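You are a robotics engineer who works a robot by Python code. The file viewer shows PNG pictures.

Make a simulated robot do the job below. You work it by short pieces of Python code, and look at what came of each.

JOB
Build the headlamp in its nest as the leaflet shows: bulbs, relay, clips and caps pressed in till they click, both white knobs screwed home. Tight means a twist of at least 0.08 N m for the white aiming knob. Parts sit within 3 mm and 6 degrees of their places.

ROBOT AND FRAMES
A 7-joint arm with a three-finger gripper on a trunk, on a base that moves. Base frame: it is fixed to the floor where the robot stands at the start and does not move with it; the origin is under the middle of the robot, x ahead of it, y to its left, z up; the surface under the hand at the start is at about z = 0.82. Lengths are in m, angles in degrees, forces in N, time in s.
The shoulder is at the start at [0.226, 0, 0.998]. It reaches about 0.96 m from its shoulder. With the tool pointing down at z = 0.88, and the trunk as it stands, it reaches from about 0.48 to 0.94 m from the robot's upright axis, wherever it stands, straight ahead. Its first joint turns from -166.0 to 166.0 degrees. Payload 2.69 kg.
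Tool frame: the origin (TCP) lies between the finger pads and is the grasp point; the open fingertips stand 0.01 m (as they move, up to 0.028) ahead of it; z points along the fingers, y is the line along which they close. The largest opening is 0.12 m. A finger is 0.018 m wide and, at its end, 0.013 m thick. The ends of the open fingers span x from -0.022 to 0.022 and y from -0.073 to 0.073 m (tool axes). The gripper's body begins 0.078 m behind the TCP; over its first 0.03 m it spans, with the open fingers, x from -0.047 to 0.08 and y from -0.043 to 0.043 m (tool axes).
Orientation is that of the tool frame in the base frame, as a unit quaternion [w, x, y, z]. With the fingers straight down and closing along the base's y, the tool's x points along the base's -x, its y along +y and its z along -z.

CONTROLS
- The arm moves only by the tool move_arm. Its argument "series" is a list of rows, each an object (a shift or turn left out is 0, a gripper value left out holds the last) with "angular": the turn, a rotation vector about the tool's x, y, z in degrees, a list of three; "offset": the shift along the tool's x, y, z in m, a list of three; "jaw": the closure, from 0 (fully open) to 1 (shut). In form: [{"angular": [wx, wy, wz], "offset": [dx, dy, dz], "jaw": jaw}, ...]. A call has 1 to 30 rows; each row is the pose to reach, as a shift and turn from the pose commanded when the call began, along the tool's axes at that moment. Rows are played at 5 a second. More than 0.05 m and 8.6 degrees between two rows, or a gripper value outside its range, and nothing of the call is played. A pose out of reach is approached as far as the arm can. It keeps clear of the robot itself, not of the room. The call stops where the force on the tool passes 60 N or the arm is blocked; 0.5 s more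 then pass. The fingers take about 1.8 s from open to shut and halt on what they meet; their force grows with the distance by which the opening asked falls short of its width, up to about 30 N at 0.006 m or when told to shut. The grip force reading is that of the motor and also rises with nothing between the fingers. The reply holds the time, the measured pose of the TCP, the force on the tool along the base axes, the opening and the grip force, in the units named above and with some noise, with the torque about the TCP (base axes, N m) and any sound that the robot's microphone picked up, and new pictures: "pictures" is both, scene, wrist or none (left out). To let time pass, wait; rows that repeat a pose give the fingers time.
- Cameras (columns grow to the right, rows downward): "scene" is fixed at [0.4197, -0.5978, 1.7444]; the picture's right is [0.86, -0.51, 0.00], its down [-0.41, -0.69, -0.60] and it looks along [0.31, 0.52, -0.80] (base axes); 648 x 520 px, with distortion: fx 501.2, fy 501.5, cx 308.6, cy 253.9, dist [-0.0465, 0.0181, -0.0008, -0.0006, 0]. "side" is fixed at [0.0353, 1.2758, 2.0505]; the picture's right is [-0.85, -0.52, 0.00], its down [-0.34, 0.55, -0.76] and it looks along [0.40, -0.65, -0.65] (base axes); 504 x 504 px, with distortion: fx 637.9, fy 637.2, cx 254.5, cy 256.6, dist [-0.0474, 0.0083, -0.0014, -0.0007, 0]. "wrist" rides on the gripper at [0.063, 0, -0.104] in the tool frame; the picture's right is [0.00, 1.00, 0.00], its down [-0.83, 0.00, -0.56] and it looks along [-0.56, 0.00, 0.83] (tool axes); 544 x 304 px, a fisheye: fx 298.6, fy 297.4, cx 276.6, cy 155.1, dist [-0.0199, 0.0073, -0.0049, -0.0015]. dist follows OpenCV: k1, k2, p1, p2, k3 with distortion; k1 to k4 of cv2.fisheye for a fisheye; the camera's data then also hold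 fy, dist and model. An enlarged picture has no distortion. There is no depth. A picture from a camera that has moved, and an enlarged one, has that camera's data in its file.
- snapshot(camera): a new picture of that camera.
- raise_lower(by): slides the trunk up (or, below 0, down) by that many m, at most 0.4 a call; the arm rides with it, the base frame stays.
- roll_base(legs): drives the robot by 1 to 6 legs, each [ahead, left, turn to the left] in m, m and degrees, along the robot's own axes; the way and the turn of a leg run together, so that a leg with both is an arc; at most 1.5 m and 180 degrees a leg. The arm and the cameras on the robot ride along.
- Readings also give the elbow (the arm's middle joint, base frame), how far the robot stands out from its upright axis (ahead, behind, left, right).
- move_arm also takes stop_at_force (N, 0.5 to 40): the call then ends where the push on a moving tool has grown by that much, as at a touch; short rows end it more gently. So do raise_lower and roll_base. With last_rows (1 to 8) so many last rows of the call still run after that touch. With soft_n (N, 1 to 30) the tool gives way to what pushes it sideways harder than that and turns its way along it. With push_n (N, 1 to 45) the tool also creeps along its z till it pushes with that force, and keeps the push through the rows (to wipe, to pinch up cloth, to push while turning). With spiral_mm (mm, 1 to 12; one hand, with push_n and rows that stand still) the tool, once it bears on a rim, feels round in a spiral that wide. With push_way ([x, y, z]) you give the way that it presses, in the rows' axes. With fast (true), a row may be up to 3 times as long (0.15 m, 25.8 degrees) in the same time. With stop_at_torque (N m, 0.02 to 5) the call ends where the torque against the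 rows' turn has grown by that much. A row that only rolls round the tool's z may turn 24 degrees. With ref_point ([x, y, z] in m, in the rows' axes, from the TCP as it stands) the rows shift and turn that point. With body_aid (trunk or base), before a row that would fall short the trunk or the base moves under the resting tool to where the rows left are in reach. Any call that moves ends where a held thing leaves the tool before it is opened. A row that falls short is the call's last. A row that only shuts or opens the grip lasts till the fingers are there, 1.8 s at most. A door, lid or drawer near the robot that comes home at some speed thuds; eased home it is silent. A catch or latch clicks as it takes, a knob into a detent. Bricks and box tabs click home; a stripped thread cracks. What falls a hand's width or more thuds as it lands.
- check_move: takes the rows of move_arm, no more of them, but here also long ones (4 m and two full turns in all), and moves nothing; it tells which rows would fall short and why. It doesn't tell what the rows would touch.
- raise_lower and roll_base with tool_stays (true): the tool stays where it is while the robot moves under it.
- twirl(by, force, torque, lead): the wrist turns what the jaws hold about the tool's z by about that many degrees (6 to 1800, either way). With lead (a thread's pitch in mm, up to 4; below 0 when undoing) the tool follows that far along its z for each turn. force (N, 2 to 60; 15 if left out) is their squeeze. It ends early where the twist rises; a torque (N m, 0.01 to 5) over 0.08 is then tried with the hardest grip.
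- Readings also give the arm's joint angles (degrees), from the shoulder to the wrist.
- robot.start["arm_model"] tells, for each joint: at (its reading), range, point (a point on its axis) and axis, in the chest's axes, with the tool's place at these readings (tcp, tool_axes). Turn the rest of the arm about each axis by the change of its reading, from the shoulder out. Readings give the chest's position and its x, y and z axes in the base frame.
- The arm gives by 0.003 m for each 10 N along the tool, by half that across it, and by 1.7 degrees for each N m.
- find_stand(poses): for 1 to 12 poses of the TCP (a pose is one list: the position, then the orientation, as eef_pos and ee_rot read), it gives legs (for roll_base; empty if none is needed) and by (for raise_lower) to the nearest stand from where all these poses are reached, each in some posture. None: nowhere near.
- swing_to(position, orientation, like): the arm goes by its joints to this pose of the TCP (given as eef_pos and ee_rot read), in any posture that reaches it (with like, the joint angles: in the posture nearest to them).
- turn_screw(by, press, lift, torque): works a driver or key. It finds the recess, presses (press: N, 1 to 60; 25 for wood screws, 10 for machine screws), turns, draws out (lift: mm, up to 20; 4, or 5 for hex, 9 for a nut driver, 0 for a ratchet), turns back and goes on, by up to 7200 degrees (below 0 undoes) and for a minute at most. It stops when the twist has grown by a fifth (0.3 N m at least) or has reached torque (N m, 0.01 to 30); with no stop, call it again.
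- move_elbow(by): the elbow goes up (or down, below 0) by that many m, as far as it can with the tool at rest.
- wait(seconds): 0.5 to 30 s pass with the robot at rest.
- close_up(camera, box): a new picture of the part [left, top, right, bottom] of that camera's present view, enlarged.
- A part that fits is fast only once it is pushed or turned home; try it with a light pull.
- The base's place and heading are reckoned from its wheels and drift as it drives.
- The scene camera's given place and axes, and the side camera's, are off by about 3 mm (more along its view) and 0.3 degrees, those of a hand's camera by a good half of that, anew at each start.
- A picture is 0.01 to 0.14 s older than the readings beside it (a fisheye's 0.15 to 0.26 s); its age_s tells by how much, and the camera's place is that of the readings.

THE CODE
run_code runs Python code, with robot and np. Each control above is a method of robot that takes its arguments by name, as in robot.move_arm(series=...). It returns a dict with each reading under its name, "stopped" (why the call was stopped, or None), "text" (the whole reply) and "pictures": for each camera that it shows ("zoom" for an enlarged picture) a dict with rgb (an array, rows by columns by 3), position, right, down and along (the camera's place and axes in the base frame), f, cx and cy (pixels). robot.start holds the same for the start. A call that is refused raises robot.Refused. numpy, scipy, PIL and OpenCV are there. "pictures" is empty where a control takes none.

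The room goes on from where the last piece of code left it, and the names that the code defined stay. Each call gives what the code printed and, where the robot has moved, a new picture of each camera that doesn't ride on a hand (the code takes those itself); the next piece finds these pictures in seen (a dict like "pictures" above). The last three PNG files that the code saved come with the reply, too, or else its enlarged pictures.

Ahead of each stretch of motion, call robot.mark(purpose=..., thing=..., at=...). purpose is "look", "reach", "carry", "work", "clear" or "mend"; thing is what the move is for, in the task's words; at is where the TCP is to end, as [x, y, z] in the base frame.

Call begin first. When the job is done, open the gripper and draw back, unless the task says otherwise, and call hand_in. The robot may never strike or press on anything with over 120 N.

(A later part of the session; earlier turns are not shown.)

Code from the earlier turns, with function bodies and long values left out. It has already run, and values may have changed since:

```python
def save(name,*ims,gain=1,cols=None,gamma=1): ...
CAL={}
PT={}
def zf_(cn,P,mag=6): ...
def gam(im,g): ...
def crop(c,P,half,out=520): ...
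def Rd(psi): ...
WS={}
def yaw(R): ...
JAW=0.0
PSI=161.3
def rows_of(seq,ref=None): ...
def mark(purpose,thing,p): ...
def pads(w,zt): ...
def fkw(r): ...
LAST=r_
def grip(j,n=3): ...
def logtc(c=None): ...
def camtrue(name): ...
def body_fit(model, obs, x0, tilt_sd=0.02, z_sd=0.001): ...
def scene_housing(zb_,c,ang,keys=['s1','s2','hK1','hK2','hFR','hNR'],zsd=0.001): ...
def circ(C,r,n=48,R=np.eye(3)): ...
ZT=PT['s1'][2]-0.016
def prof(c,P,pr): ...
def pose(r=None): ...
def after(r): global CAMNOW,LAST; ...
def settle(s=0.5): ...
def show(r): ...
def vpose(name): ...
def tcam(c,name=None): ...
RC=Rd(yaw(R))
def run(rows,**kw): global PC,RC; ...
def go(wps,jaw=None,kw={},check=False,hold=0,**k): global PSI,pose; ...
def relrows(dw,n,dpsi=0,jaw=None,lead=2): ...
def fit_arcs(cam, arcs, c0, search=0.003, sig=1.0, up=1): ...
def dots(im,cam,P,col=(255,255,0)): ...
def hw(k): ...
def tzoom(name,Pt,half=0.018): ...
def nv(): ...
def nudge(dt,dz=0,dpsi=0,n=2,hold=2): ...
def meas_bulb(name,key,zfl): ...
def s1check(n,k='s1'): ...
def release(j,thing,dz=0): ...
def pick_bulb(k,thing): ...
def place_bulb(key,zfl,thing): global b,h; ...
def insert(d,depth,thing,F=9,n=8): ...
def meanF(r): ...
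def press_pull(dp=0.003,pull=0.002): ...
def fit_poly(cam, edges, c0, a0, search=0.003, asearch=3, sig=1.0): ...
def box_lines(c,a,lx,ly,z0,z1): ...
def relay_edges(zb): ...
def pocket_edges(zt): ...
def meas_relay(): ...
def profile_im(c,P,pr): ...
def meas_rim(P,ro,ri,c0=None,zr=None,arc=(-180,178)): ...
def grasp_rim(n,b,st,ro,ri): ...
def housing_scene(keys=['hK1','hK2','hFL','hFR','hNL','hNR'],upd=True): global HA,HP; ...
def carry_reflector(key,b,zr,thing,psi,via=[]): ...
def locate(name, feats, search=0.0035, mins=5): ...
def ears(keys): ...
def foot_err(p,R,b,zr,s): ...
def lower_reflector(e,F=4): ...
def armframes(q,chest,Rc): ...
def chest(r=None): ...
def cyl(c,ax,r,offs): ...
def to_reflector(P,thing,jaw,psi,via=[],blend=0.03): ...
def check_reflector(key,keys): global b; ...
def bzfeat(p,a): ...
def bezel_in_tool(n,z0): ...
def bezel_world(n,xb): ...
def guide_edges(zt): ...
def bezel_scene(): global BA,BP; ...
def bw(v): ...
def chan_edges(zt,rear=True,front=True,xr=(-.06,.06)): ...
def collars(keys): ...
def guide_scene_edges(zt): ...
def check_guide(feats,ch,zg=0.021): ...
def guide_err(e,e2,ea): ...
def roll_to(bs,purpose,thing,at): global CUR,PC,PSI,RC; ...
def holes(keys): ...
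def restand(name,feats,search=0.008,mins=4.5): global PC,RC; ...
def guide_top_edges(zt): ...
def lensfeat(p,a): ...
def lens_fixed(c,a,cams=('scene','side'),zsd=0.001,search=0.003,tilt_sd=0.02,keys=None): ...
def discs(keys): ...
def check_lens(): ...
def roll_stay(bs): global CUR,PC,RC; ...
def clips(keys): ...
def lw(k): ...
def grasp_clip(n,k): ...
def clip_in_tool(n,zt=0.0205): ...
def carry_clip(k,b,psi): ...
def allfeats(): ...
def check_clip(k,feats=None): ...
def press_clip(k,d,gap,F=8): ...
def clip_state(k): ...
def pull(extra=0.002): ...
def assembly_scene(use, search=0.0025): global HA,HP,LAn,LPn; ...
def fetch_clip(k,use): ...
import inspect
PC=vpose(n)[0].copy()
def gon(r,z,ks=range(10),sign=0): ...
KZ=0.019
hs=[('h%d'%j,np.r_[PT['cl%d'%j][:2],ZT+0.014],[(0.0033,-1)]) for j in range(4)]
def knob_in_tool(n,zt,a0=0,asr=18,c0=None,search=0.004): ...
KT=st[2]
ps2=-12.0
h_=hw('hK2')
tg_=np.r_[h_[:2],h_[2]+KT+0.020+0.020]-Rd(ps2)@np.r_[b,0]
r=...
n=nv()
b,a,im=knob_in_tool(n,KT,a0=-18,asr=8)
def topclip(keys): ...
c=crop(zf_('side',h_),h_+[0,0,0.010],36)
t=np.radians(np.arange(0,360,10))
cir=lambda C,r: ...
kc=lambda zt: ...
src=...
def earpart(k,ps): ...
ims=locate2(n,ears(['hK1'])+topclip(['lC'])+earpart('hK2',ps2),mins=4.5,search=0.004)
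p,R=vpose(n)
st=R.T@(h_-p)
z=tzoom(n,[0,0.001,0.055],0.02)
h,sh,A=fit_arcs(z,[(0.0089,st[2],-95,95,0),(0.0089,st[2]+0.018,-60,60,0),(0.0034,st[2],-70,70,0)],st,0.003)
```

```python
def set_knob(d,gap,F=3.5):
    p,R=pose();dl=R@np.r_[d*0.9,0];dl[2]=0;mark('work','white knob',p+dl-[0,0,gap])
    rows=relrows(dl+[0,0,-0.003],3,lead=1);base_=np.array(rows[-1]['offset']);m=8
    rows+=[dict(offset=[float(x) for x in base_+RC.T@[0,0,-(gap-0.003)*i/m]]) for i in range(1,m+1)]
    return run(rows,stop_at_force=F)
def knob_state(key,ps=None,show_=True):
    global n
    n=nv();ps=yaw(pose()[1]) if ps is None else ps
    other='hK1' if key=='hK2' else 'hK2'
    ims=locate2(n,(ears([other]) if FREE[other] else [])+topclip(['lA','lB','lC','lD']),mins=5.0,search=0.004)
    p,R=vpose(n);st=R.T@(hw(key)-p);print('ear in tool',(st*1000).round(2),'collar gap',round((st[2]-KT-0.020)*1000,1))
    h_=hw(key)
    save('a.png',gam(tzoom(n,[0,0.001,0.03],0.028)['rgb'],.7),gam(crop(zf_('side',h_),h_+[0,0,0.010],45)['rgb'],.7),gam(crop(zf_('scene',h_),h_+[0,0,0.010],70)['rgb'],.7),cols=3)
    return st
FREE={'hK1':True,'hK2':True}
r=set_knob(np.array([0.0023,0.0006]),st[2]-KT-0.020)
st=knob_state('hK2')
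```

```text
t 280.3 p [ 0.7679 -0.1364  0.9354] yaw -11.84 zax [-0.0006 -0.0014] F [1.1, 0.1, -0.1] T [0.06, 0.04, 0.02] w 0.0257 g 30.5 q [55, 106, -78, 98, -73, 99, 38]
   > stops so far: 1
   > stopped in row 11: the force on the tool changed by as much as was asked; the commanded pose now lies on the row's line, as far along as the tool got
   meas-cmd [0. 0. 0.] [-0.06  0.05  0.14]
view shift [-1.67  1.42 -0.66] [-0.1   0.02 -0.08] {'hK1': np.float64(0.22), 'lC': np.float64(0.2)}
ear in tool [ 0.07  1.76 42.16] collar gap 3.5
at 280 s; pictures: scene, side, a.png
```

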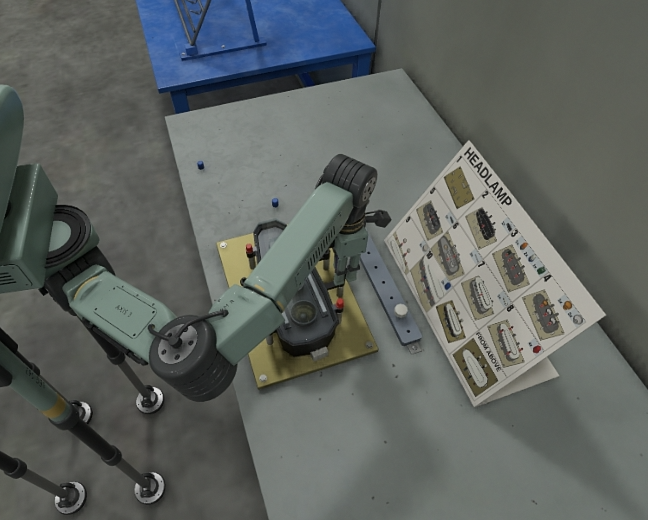

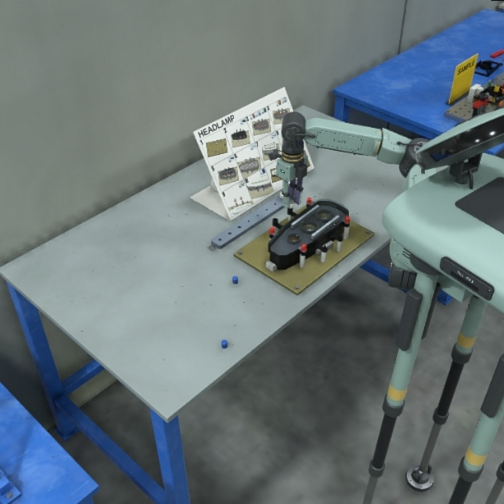

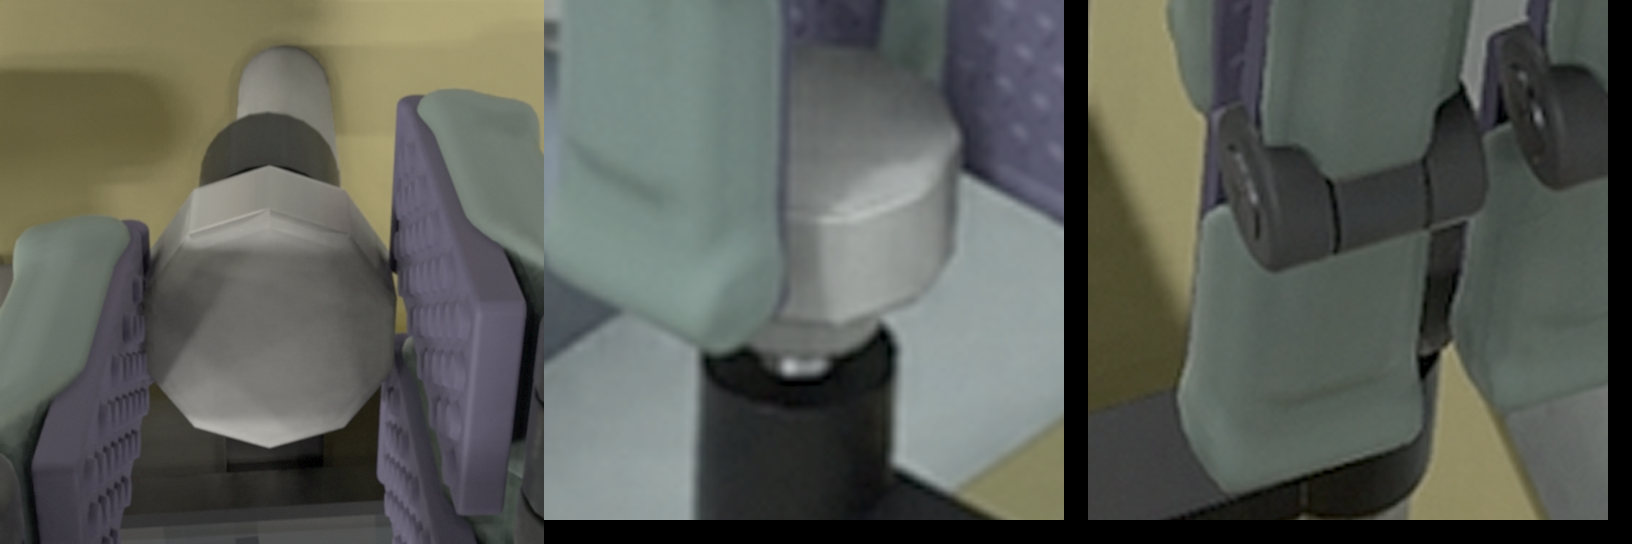

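```python
def sync():
    global PC,RC,PSI,JAW
    p,R=pose();PC=p.copy();RC=R.copy();PSI=yaw(R);JAW=1-LAST['gripper_width']/0.12
p_before=vpose(n)[0].copy()
mark('work','white knob',pose()[0]-[0,0,0.004])
r=after(robot.twirl(by=360,force=15,torque=0.12,lead=1.0));print(r['text']);sync()
st=knob_state('hK2')
```

```text
t 305.6 p [ 0.7661 -0.1354  0.9344] yaw -11.77 zax [0.0035 0.008 ] F [0.8, -0.8, -0.5] T [-0.01, -0.01, 0.0] w 0.0389 g 0.1 q [56, 109, -82, 98, -69, 95, 36]
   > mean force: [-0.04, 0.21, -0.2]
   > stops so far: 1
   > fingers rolled: 360.0
   > strokes: 4
t: 305.6
eef_pos: [0.7685, -0.1353, 0.9334]
ee_rot: [-0.004, 0.995, -0.096, 0.002]
force: [0.8, -0.8, -0.5]
mean force: [-0.04, 0.21, -0.2]
ft_torque: [-0.01, -0.01, 0.0]
gripper_width: 0.0389
grasp_force: 0.1
joint angles: [55.8, 109.3, -81.7, 98.5, -69.3, 94.6, 36.4]
elbow: [0.4293, -0.2552, 1.1275]
trunk travel left (down, up): [-0.579, 0.034]
robot x, y, heading: [0.0988, 0.1373, -19.5]
stands out: [0.809, 0.306, 0.306, 0.334]
chest position: [0.2173, 0.093, 1.0027]
chest axes: [[0.9416, -0.3367, 0.0], [0.3367, 0.9416, 0.0], [0.0, 0.0, 1.0]]
stops so far: 1
fingers rolled: 360.0
strokes: 4
view shift [ 0.81 -0.36 -0.39] [-0.03 -0.01 -0.02] {'lC': np.float64(0.02)}
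ear in tool [-0.86  1.64 41.38] collar gap 2.8
at 306 s; pictures: scene, side, a.png
```

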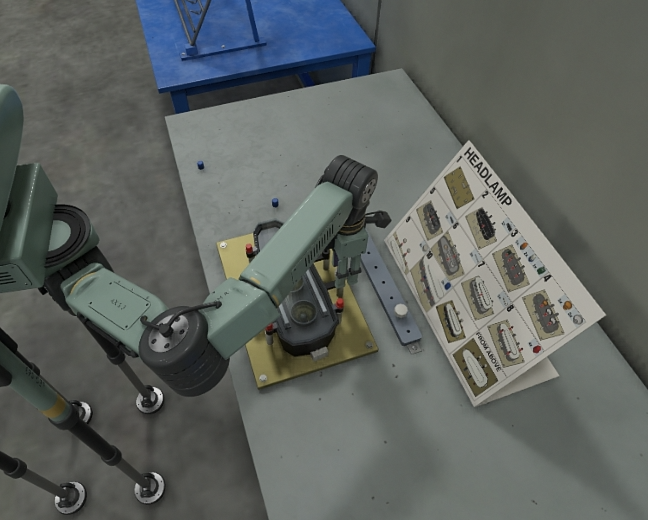

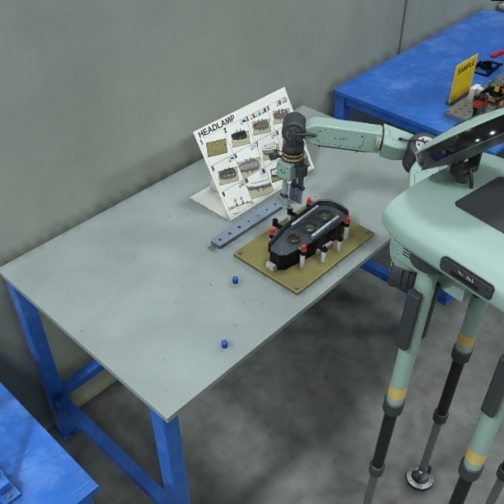

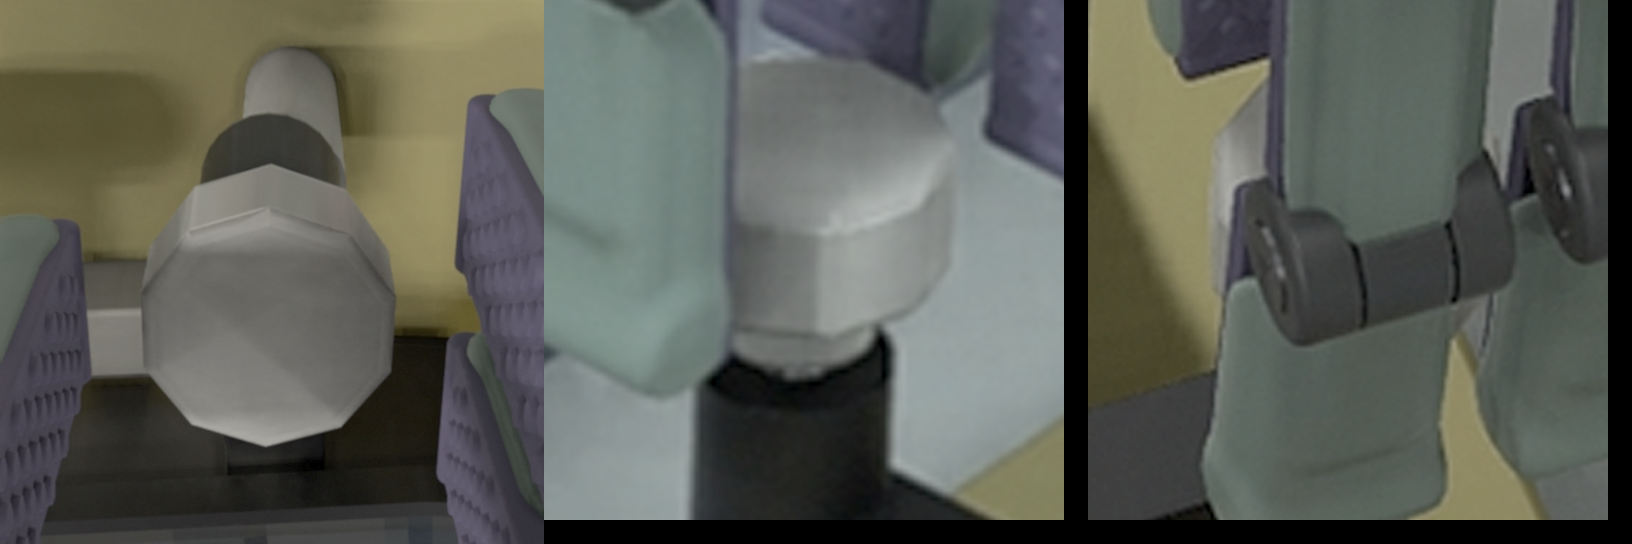

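```python
mark('work','white knob',pose()[0]-[0,0,0.003])
r=after(robot.twirl(by=1530,force=15,torque=0.12,lead=1.0));print(r['text']);sync()
st=knob_state('hK2')
```

```text
t 365.1 p [ 0.7666 -0.1351  0.9319] yaw -132.01 zax [ 0.0137 -0.0128] F [0.1, 0.2, -0.2] T [0.02, 0.0, -0.01] w 0.0389 g 0.1 q [57, 123, -92, 100, -59, 82, 152]
   > mean force: [0.31, 0.09, -0.03]
   > stops so far: 1
   > fingers rolled: 1020.0
   > strokes: 7
t: 365.1
eef_pos: [0.7676, -0.1334, 0.9318]
ee_rot: [0.004, -0.413, 0.911, -0.009]
force: [0.1, 0.2, -0.2]
mean force: [0.31, 0.09, -0.03]
ft_torque: [0.02, 0.0, -0.01]
gripper_width: 0.0389
grasp_force: 0.1
joint angles: [56.8, 122.8, -92.5, 99.5, -58.8, 82.3, 151.6]
elbow: [0.4151, -0.2301, 1.1934]
trunk travel left (down, up): [-0.577, 0.036]
robot x, y, heading: [0.0988, 0.1373, -19.5]
stands out: [0.769, 0.306, 0.306, 0.314]
chest position: [0.2168, 0.0929, 1.0015]
chest axes: [[0.9416, -0.3367, 0.0], [0.3367, 0.9416, 0.0], [0.0, 0.0, 1.0]]
stops so far: 1
fingers rolled: 1020.0
strokes: 7
nothing located
ear in tool [ 1.81  0.08 39.29] collar gap 0.7
at 365 s; pictures: scene, side, a.png
```

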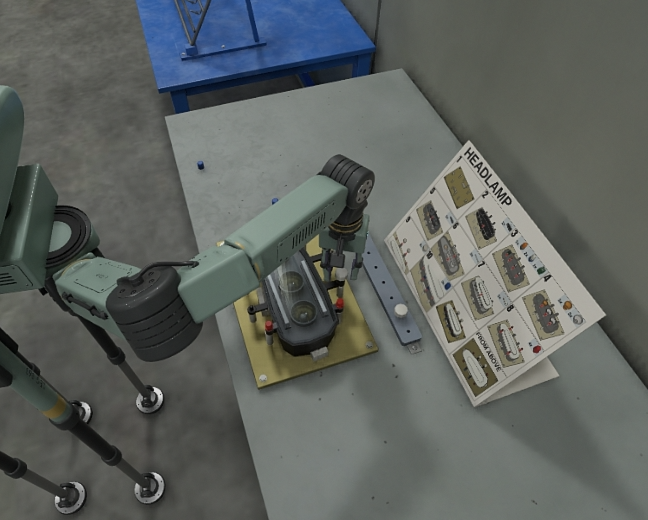

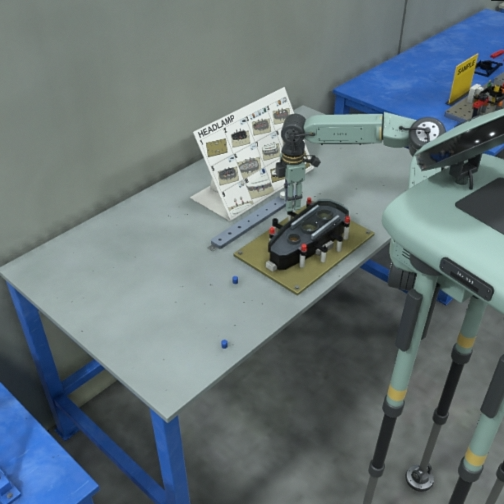

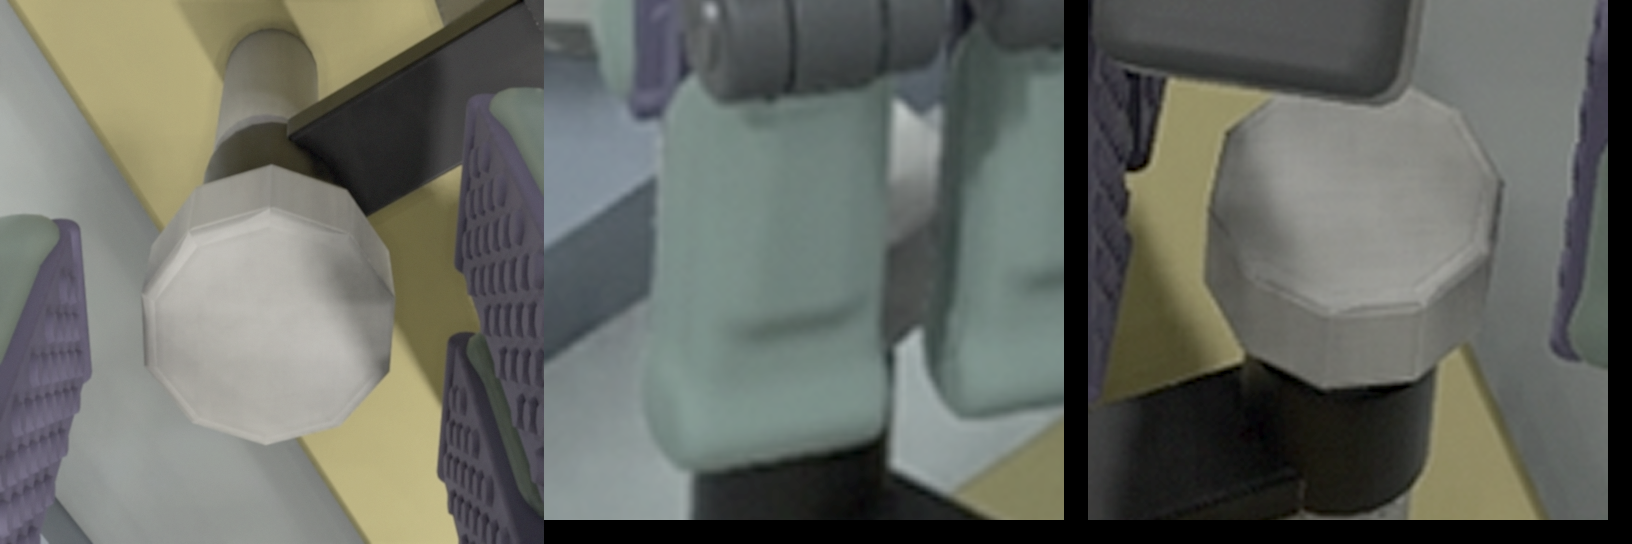

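```python
print({k_:v for k_,v in r.items() if k_ not in('text','pictures')})
mark('work','white knob',pose()[0]-[0,0,0.0007])
r=after(robot.twirl(by=540,force=15,torque=0.12,lead=1.0));print(r['text']);sync()
st=knob_state('hK2')
```

```text
{'stopped': None, 't': 365.1, 'eef_pos': [0.7676, -0.1334, 0.9318], 'ee_rot': [0.004, -0.413, 0.911, -0.009], 'force': [0.1, 0.2, -0.2], 'mean force': [0.31, 0.09, -0.03], 'ft_torque': [0.02, 0.0, -0.01], 'gripper_width': 0.0389, 'grasp_force': 0.1, 'joint angles': [56.8, 122.8, -92.5, 99.5, -58.8, 82.3, 151.6], 'elbow': [0.4151, -0.2301, 1.1934], 'trunk travel left (down, up)': [-0.577, 0.036], 'robot x, y, heading': [0.0988, 0.1373, -19.5], 'stands out': [0.769, 0.306, 0.306, 0.314], 'chest position': [0.2168, 0.0929, 1.0015], 'chest axes': [[0.9416, -0.3367, 0.0], [0.3367, 0.9416, 0.0], [0.0, 0.0, 1.0]], 'stops so far': 1, 'fingers rolled': 1020.0, 'strokes': 7}
t 385.4 p [ 0.7663 -0.1355  0.9328] yaw 48.37 zax [ 0.0158 -0.0093] F [-0.3, 0.3, 0.0] T [0.0, -0.02, 0.02] w 0.0383 g 0.1 q [55, 104, -77, 100, -75, 100, -21]
   > mean force: [-0.03, -0.06, 0.18]
   > stops so far: 1
   > fingers rolled: 42.0
   > strokes: 2
   > stopped: the twist at the wrist rose to the torque asked for
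t: 385.4
eef_pos: [0.7674, -0.1329, 0.9317]
ee_rot: [0.007, 0.909, 0.416, 0.005]
force: [-0.3, 0.3, 0.0]
mean force: [-0.03, -0.06, 0.18]
ft_torque: [0.0, -0.02, 0.02]
gripper_width: 0.0383
grasp_force: 0.1
joint angles: [55.1, 104.0, -77.0, 99.6, -74.6, 99.5, -21.4]
elbow: [0.4334, -0.2693, 1.0963]
trunk travel left (down, up): [-0.578, 0.036]
robot x, y, heading: [0.0988, 0.1373, -19.5]
stands out: [0.769, 0.306, 0.306, 0.334]
chest position: [0.2168, 0.0929, 1.0015]
chest axes: [[0.9416, -0.3367, 0.0], [0.3367, 0.9416, 0.0], [0.0, 0.0, 1.0]]
stops so far: 1
fingers rolled: 42.0
strokes: 2
stopped: the twist at the wrist rose to the torque asked for
nothing located
ear in tool [-1.47 -0.13 40.19] collar gap 1.6
at 385 s; pictures: scene, side, a.png
```

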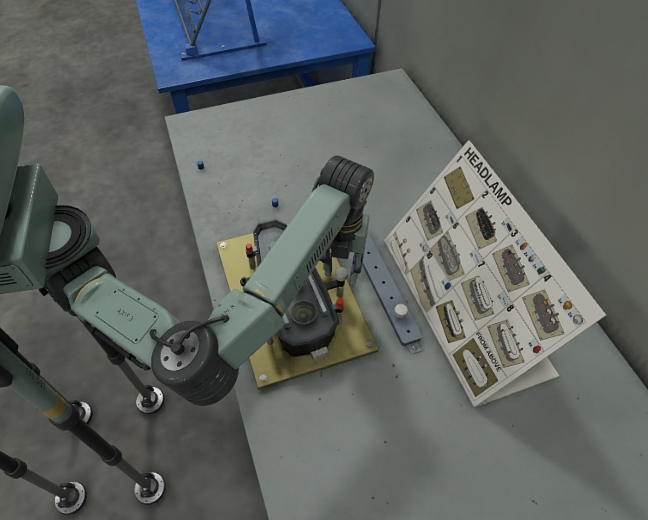

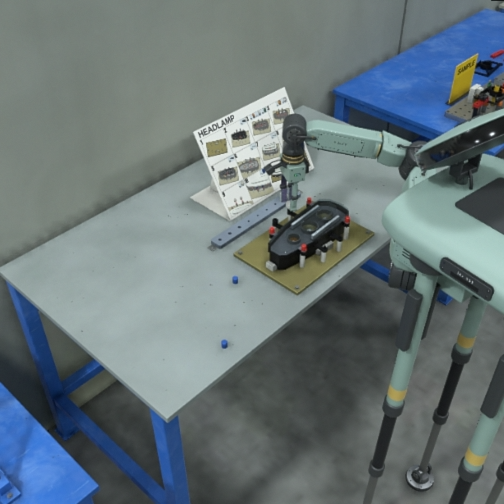

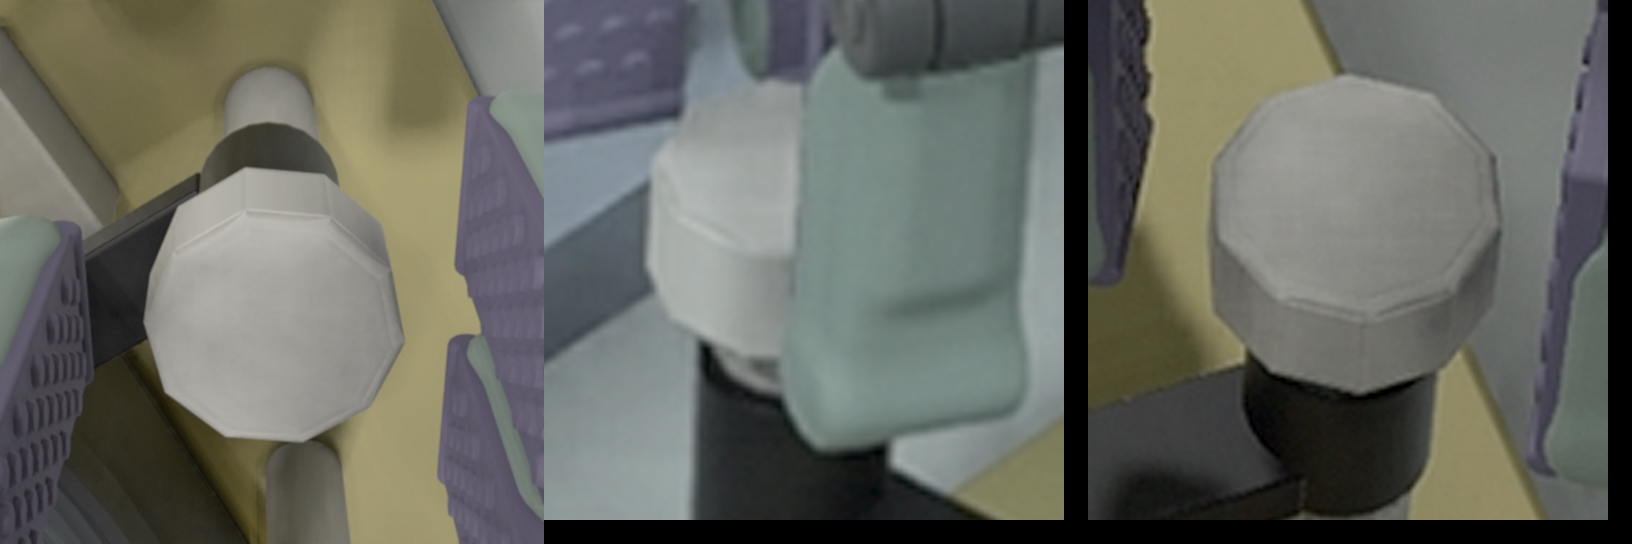

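```python
FREE['hK2']=False
k='kn0';psk=60.0
tg_=np.r_[PT[k][:2],PT[k][2]+0.034]-Rd(psk)@np.array([-0.0007,0.0007,0])
mark('reach','white knob',np.r_[tg_[:2],PT[k][2]+KZ])
r=go([(np.r_[PC[:2],0.962],PSI),(np.r_[tg_[:2],0.95],psk),(tg_,psk)],jaw=0.68,jawspan=(0.3,0.7),blend=0.02,hold=2,check=True);assert r is not None
ims0=assembly_scene([(c,k_) for c in('scene','side') for k_ in('hK1','hC1','hC2')])
n=nv()
ims=locate(n,[('k1',np.r_[PT['kn1'][:2],ZT+0.014],[(0.0033,-1)])]+hs[3:],mins=4.3,search=0.004)
p,R=vpose(n);st=R.T@(PT[k]-p);print('pred',(st*1000).round(2))
b,a,im=knob_in_tool(n,st[2],a0=-18,asr=8)
h2=hw('hK2')
save('a.png',WS[n]['rgb'],im,gam(crop(zf_('side',h2),h2+[0,0,0.008],40)['rgb'],.7),cols=3);save('b.png',*ims,*ims0,cols=4)
```

```text
10 every row is in reach
t 387.5 p [ 0.8466 -0.2433  0.8867] yaw 60.19 zax [0.0011 0.001 ] F [0.4, 0.7, -0.1] T [-0.02, 0.0, -0.02] w 0.0383 g 0.0 q [46, 100, -84, 71, -83, 99, -54]
   > mean force: [-0.08, -0.26, 0.23]
   > stops so far: 1
   meas-cmd [ 0.8 -0.3 -1.7] [ 0.06 -0.07  0.19]
housing [ 0.6738 -0.0906] 79.27 moved [0.04 0.29] -0.08 {'hK10': 0.13, 'hC11': 0.11, 'hC22': 0.13, 'hK13': 0.16}
view shift [-1.94  1.72  1.24] [-0.01  0.03  0.06] {'k1': np.float64(0.1), 'h3': np.float64(0.12)}
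pred [-1.41  2.4  33.54]
knob [-1.46  2.52] ang -17.9 score 4.2
at 388 s; pictures: scene, side, a.png, b.png
```

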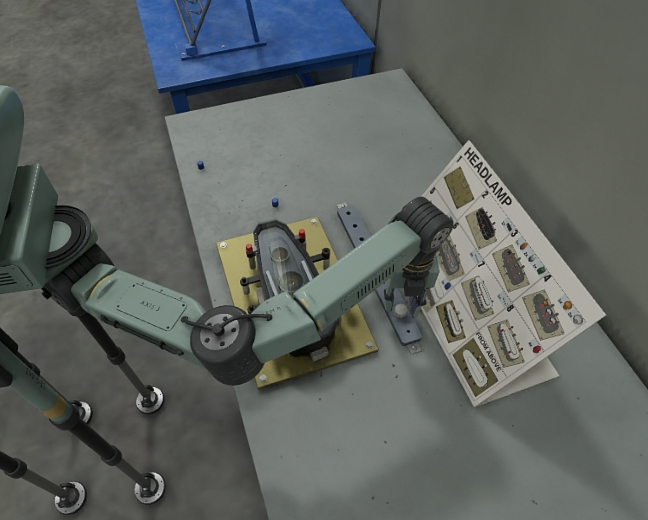

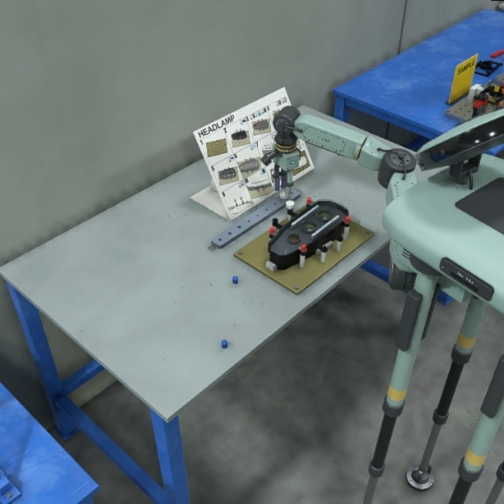

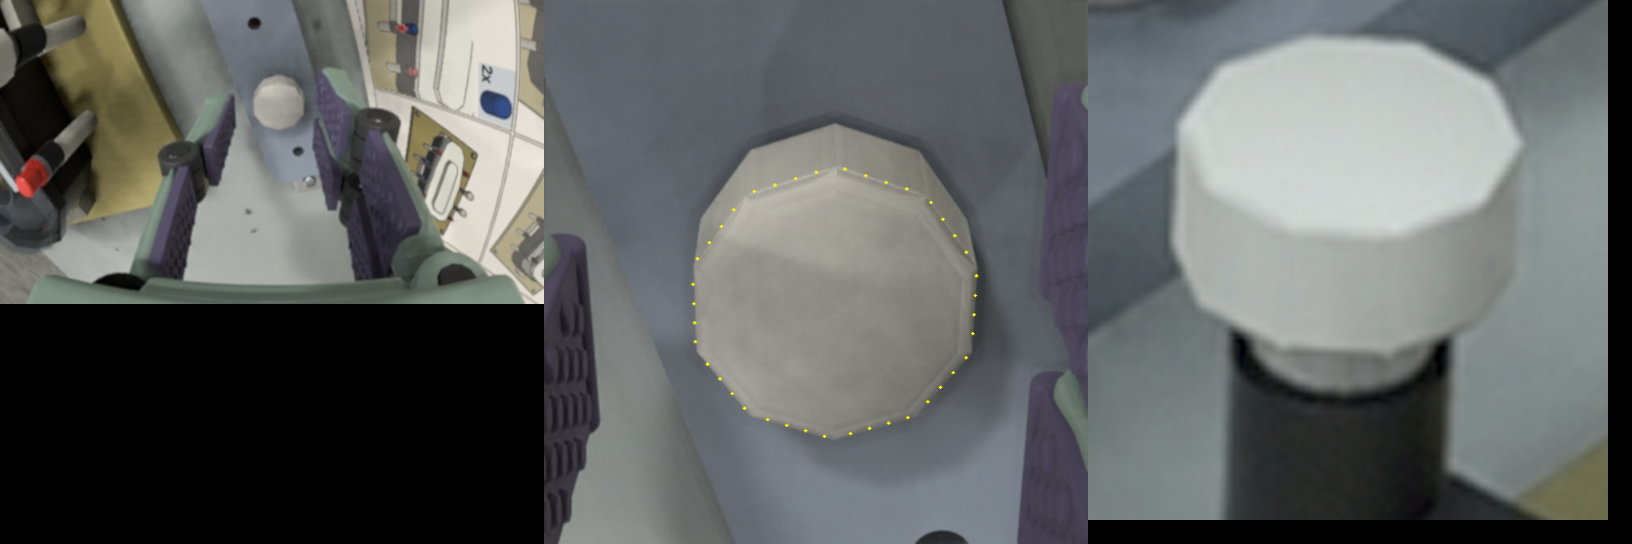

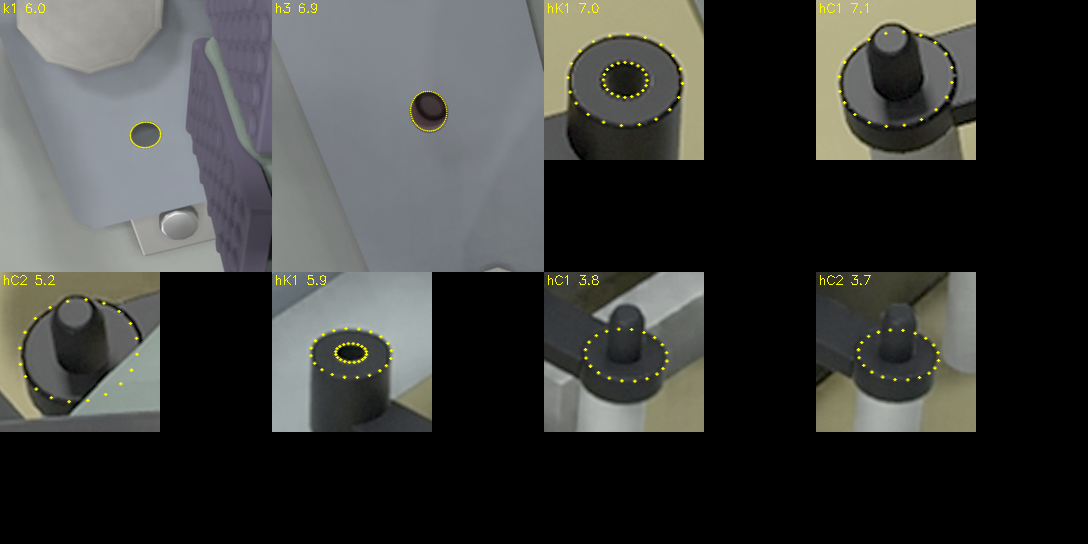

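```python
GK=np.array([-0.0007,0.0007])
dw=R@np.r_[(b-GK)*0.8,0];dw[2]=-(st[2]-KZ)
run(relrows(dw,4));grip(1.0);assert 0.023<LAST['gripper_width']<0.029
n=nv();ims=locate(n,[('k1',np.r_[PT['kn1'][:2],ZT+0.014],[(0.0033,-1)])]+hs[3:],mins=4.3,search=0.004)
p,R=vpose(n);st=R.T@(PT[k]-p);print('pred',(st*1000).round(2));KT=st[2]
b,a,im=knob_in_tool(n,st[2],a0=-18,asr=8)
assert 0.016<KT<0.0215 and np.linalg.norm(b-GK)<0.003
ps2=60.0
h_=hw('hK1');tg_=np.r_[h_[:2],h_[2]+KT+0.020+0.020]-Rd(ps2)@np.r_[b,0]
mark('carry','white knob',np.r_[tg_[:2],h_[2]+KT+0.024])
r=go([(np.r_[PC[:2],0.905],PSI),(np.r_[PC[:2]+[-0.002,0.012],0.955],ps2),(np.r_[tg_[:2]+[0.045,-0.04],0.972],ps2),(np.r_[tg_[:2],0.970],ps2),(tg_,ps2)],blend=0.02,hold=3,acc=0.35,check=True);assert r is not None
n=nv();b,a,im=knob_in_tool(n,KT,a0=-18,asr=8)
ims=locate2(n,topclip(['lA','lC'])+earpart('hK1',ps2),mins=4.5,search=0.004)
p,R=vpose(n);st=R.T@(h_-p);print('pred',(st*1000).round(2))
z=tzoom(n,[0,0.001,0.055],0.02)
h,sh,A=fit_arcs(z,[(0.0089,st[2],-95,95,0),(0.0089,st[2]+0.018,-60,60,0),(0.0034,st[2],-70,70,0)],st,0.003)
print('ear',(h*1000).round(2),sh,'d',((h-b)*1000).round(2))
c=crop(zf_('side',h_),h_+[0,0,0.010],36);c2=crop(zf_('scene',h_),h_+[0,0,0.010],60)
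pts=np.vstack([cir(h_,0.0034),cir(h_,0.0089),cir(kc(KT+0.020),0.006),cir(kc(KT+0.029),0.003)])
save('a.png',dots(gam(z['rgb'],.7),z,A),dots(gam(c['rgb'],.7),c,pts),dots(gam(c2['rgb'],.7),c2,pts),cols=3);save('b.png',*ims,cols=3)
```

```text
t 388.7 p [ 0.8465 -0.2448  0.8728] yaw 60.28 zax [0.0012 0.0011] F [0.4, 0.3, -0.2] T [0.01, -0.02, -0.02] w 0.0383 g 0.1 q [46, 98, -85, 72, -84, 98, -54]
   > stops so far: 1
   meas-cmd [-0.5 -0.4 -0.7] [ 0.06 -0.06  0.25]
t 390.1 p [ 0.8464 -0.2448  0.8728] yaw 60.28 zax [0.0012 0.001 ] F [-0.1, 0.2, -0.3] T [0.01, 0.0, 0.05] w 0.0256 g 29.9 q [46, 98, -85, 72, -84, 98, -54]
   > mean force: [-0.07, -0.02, 0.02]
   > stops so far: 1
   meas-cmd [-0.5 -0.3 -0.6] [ 0.04 -0.05  0.21]
view shift [-0.38  1.15  0.75] [-0.    0.01  0.05] {'k1': np.float64(0.07), 'h3': np.float64(0.09)}
pred [-0.32  0.24 19.14]
knob [-0.58  0.7 ] ang -18.1 score 4.1
13 every row is in reach
t 392.8 p [ 0.7756 -0.0617  0.9517] yaw 60.22 zax [0.0019 0.0028] F [-0.5, -0.1, -0.2] T [-0.01, -0.02, 0.03] w 0.0256 g 29.9 q [48, 106, -75, 101, -71, 100, -24]
   > mean force: [0.09, 0.08, -0.38]
   > stops so far: 1
   meas-cmd [ 0.  -0.4 -0.1] [ 0.16 -0.11  0.22]
knob [-0.55  0.72] ang -18.0 score 4.9
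view shift [-1.2   0.8  -0.02] [0.01 0.02 0.  ] {'hK1': np.float64(0.02)}
pred [-0.55  1.95 59.02]
ear [-0.57  1.98] 5.9899017056593005 d [-0.03  1.26]
at 393 s; pictures: scene, side, a.png, b.png
```

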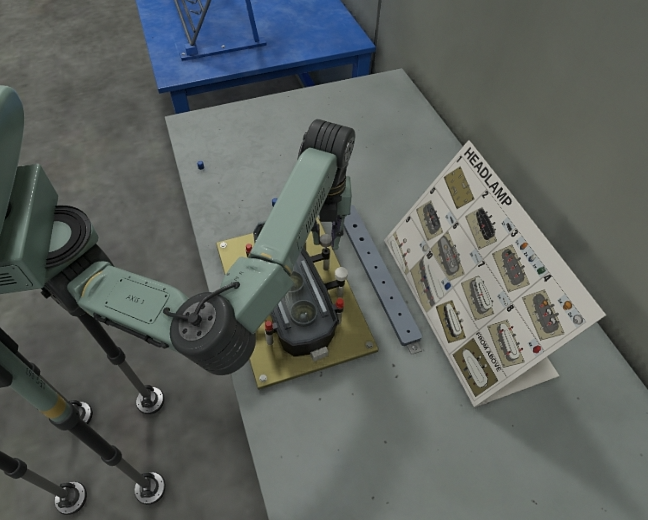

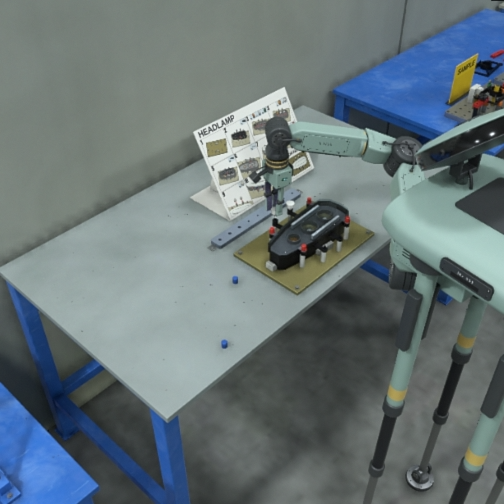

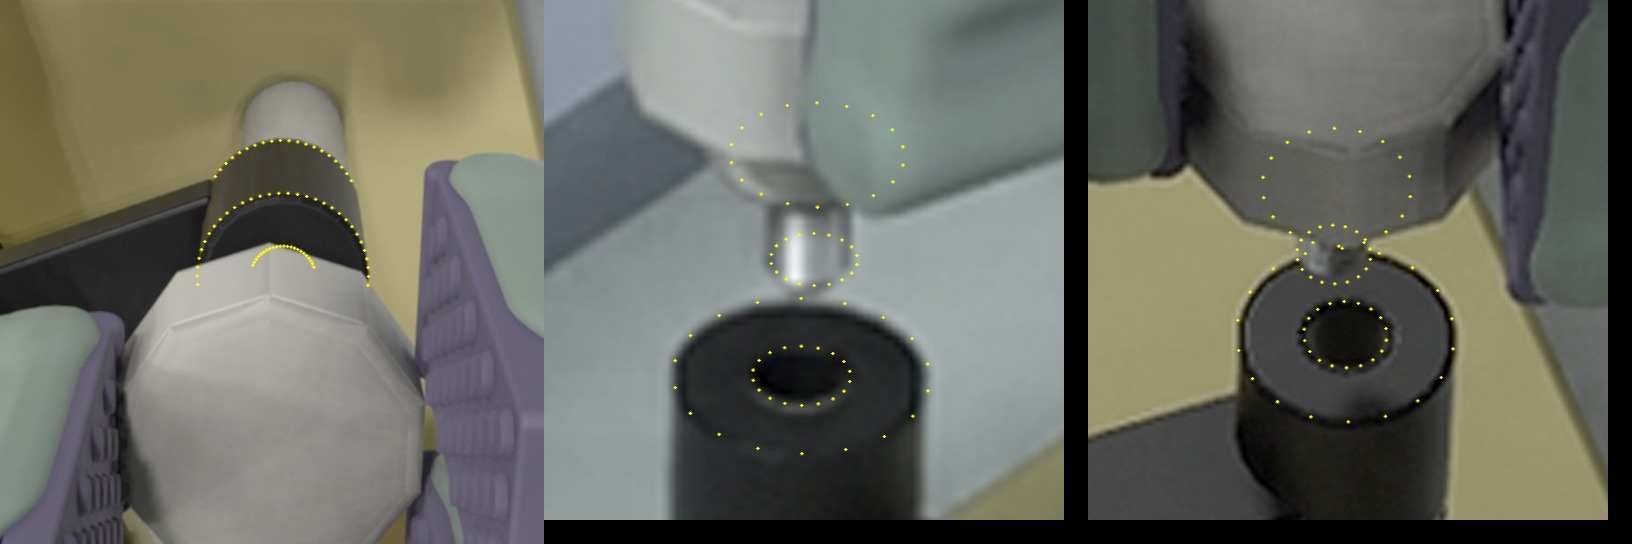

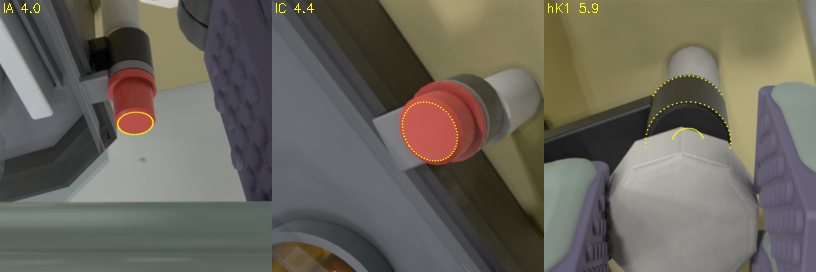

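```python
r=set_knob(np.array([0.0,0.0013]),st[2]-KT-0.020)
st=knob_state('hK1')
```

```text
t 395.7 p [ 0.7762 -0.0616  0.9349] yaw 60.20 zax [0.0014 0.002 ] F [0.2, -1.0, 0.5] T [-0.02, 0.0, 0.0] w 0.0256 g 29.8 q [48, 105, -77, 102, -72, 99, -24]
   > stops so far: 1
   > stopped in row 11: the force on the tool changed by as much as was asked; the commanded pose now lies on the row's line, as far along as the tool got
   meas-cmd [0. 0. 0.] [ 0.09 -0.06  0.17]
view shift [-0.18  0.59  0.16] [ 0.01  0.01 -0.01] {'lD': np.float64(0.01)}
ear in tool [-1.19  0.47 42.47] collar gap 3.3
at 396 s; pictures: scene, side, a.png
```

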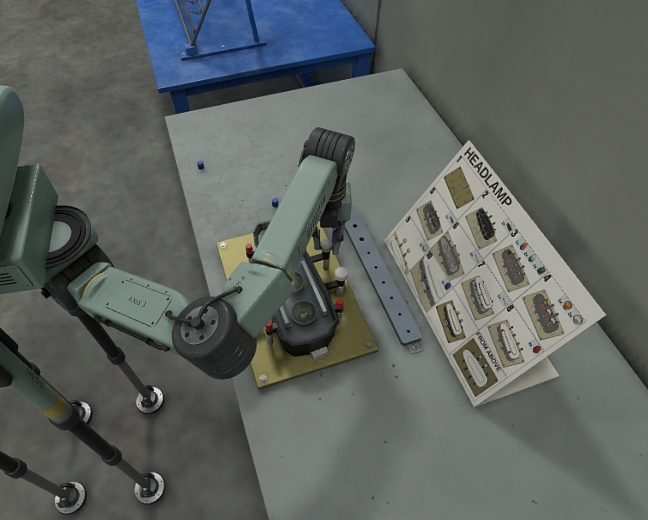

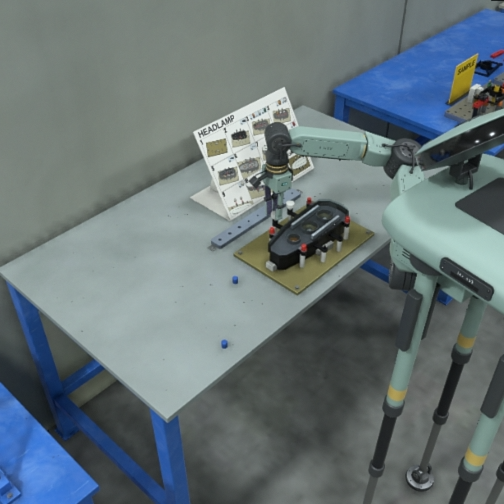

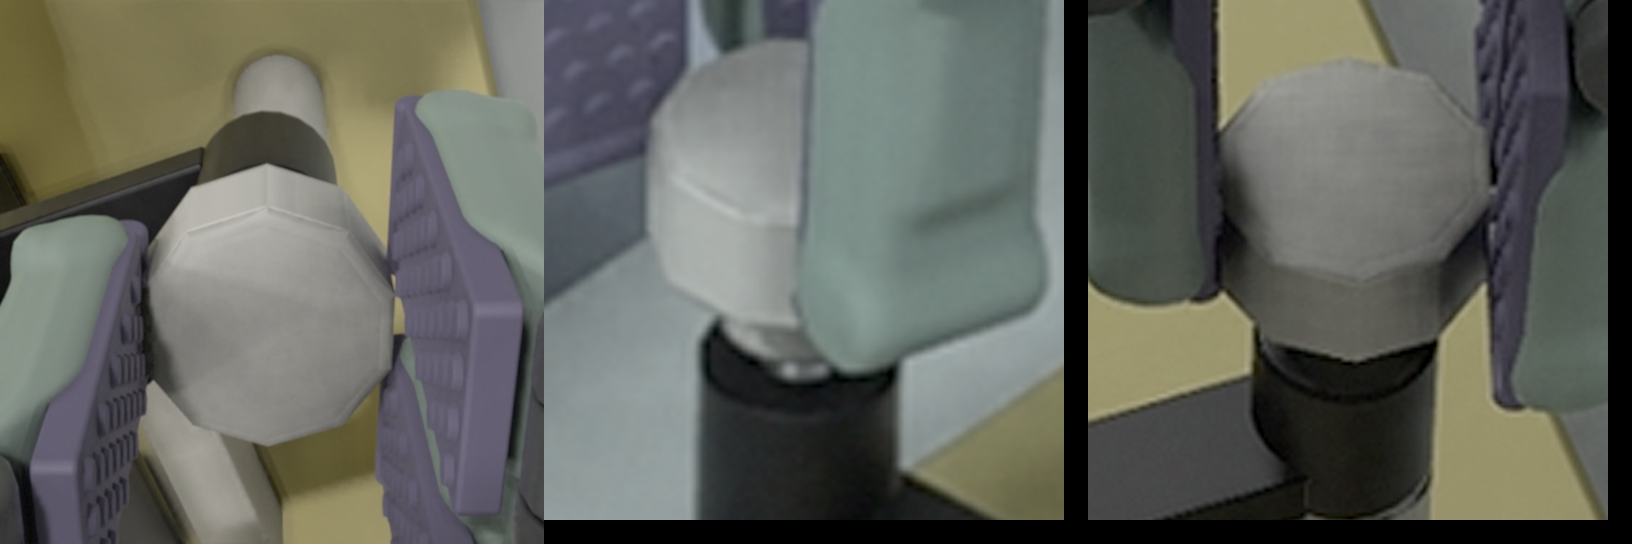

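```python
mark('work','white knob',pose()[0]-[0,0,0.004])
r=after(robot.twirl(by=1620,force=15,torque=0.12,lead=1.0));sync();tot=r['fingers rolled'];print(r['stopped'],tot)
st=knob_state('hK1')
```

```text
t 463.5 p [ 0.7759 -0.0626  0.931 ] yaw -120.99 zax [-0.0125 -0.0093] F [0.2, 0.1, 0.4] T [0.0, 0.02, -0.02] w 0.0389 g 0.0 q [49, 124, -92, 101, -57, 83, 150]
   > mean force: [-0.02, -0.12, 0.05]
   > stops so far: 1
   > fingers rolled: 1260.0
   > strokes: 8
None 1260.0
view shift [0.48 0.93 0.24] [ 0.01  0.01 -0.04] {'lD': np.float64(0.02)}
ear in tool [ 0.17 -0.08 38.61] collar gap -0.5
at 464 s; pictures: scene, side, a.png
```

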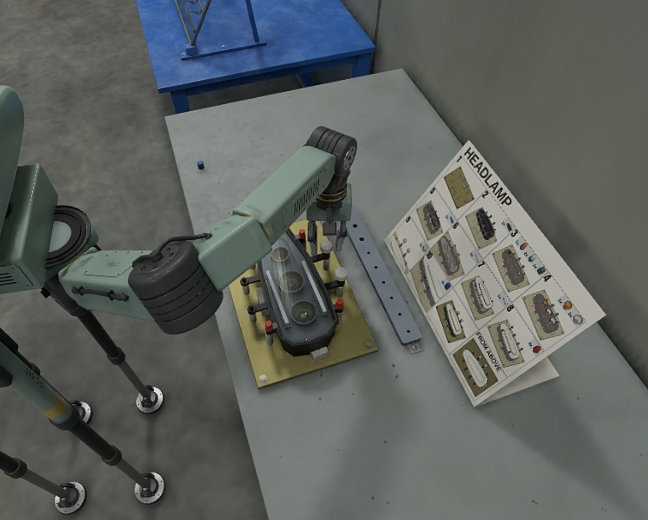

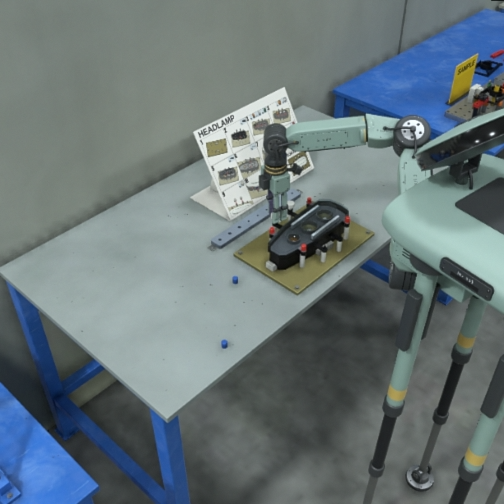

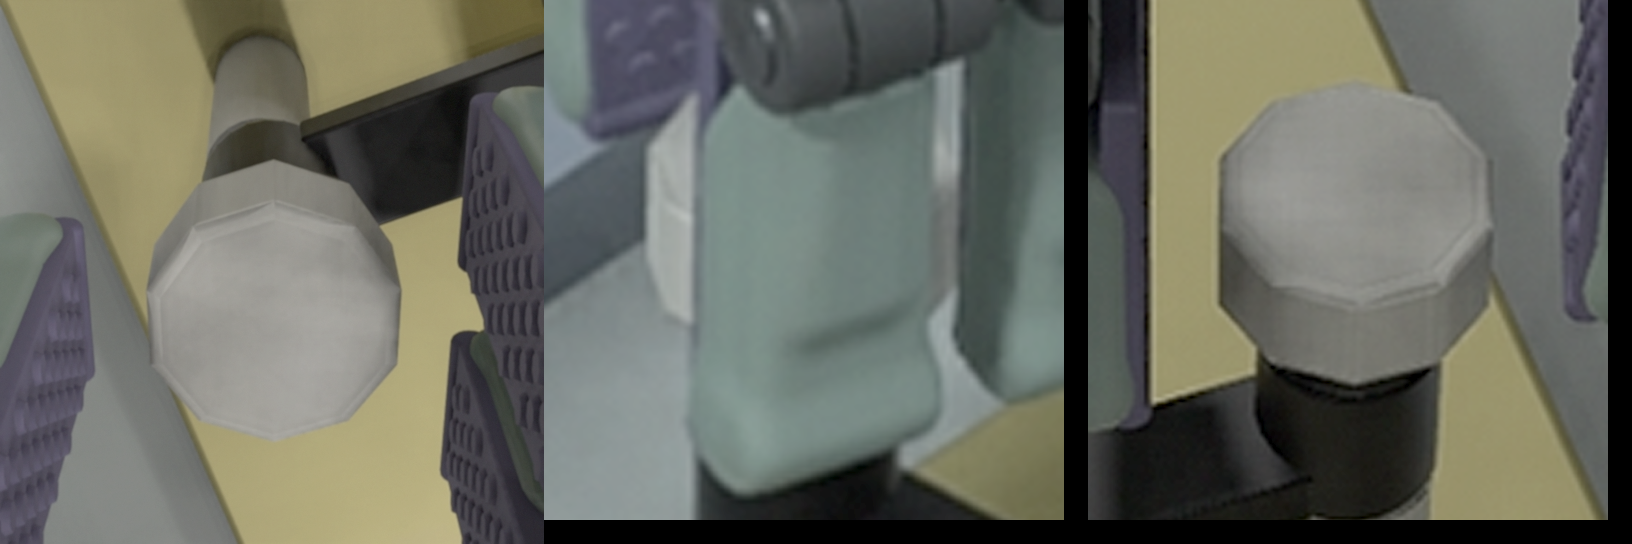

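```python
mark('work','white knob',pose()[0]-[0,0,0.0005])
r=after(robot.twirl(by=540,force=15,torque=0.12,lead=1.0));sync();tot+=r['fingers rolled'];print(r['stopped'],tot)
st=knob_state('hK1')
```

```text
t 486.0 p [ 0.7776 -0.0627  0.9307] yaw -58.43 zax [-0.0141 -0.0115] F [1.5, 0.3, -0.4] T [-0.01, -0.05, 0.02] w 0.0382 g 0.1 q [49, 116, -86, 101, -64, 89, 91]
   > mean force: [0.17, -0.1, 0.07]
   > stops so far: 1
   > fingers rolled: 135.0
   > strokes: 3
   > stopped: the twist at the wrist rose to the torque asked for
the twist at the wrist rose to the torque asked for 1395.0
view shift [-0.18  0.77  0.34] [ 0.01  0.   -0.  ] {'lC': np.float64(0.02)}
ear in tool [-0.72  0.78 38.38] collar gap -0.8
at 486 s; pictures: scene, side, a.png
```

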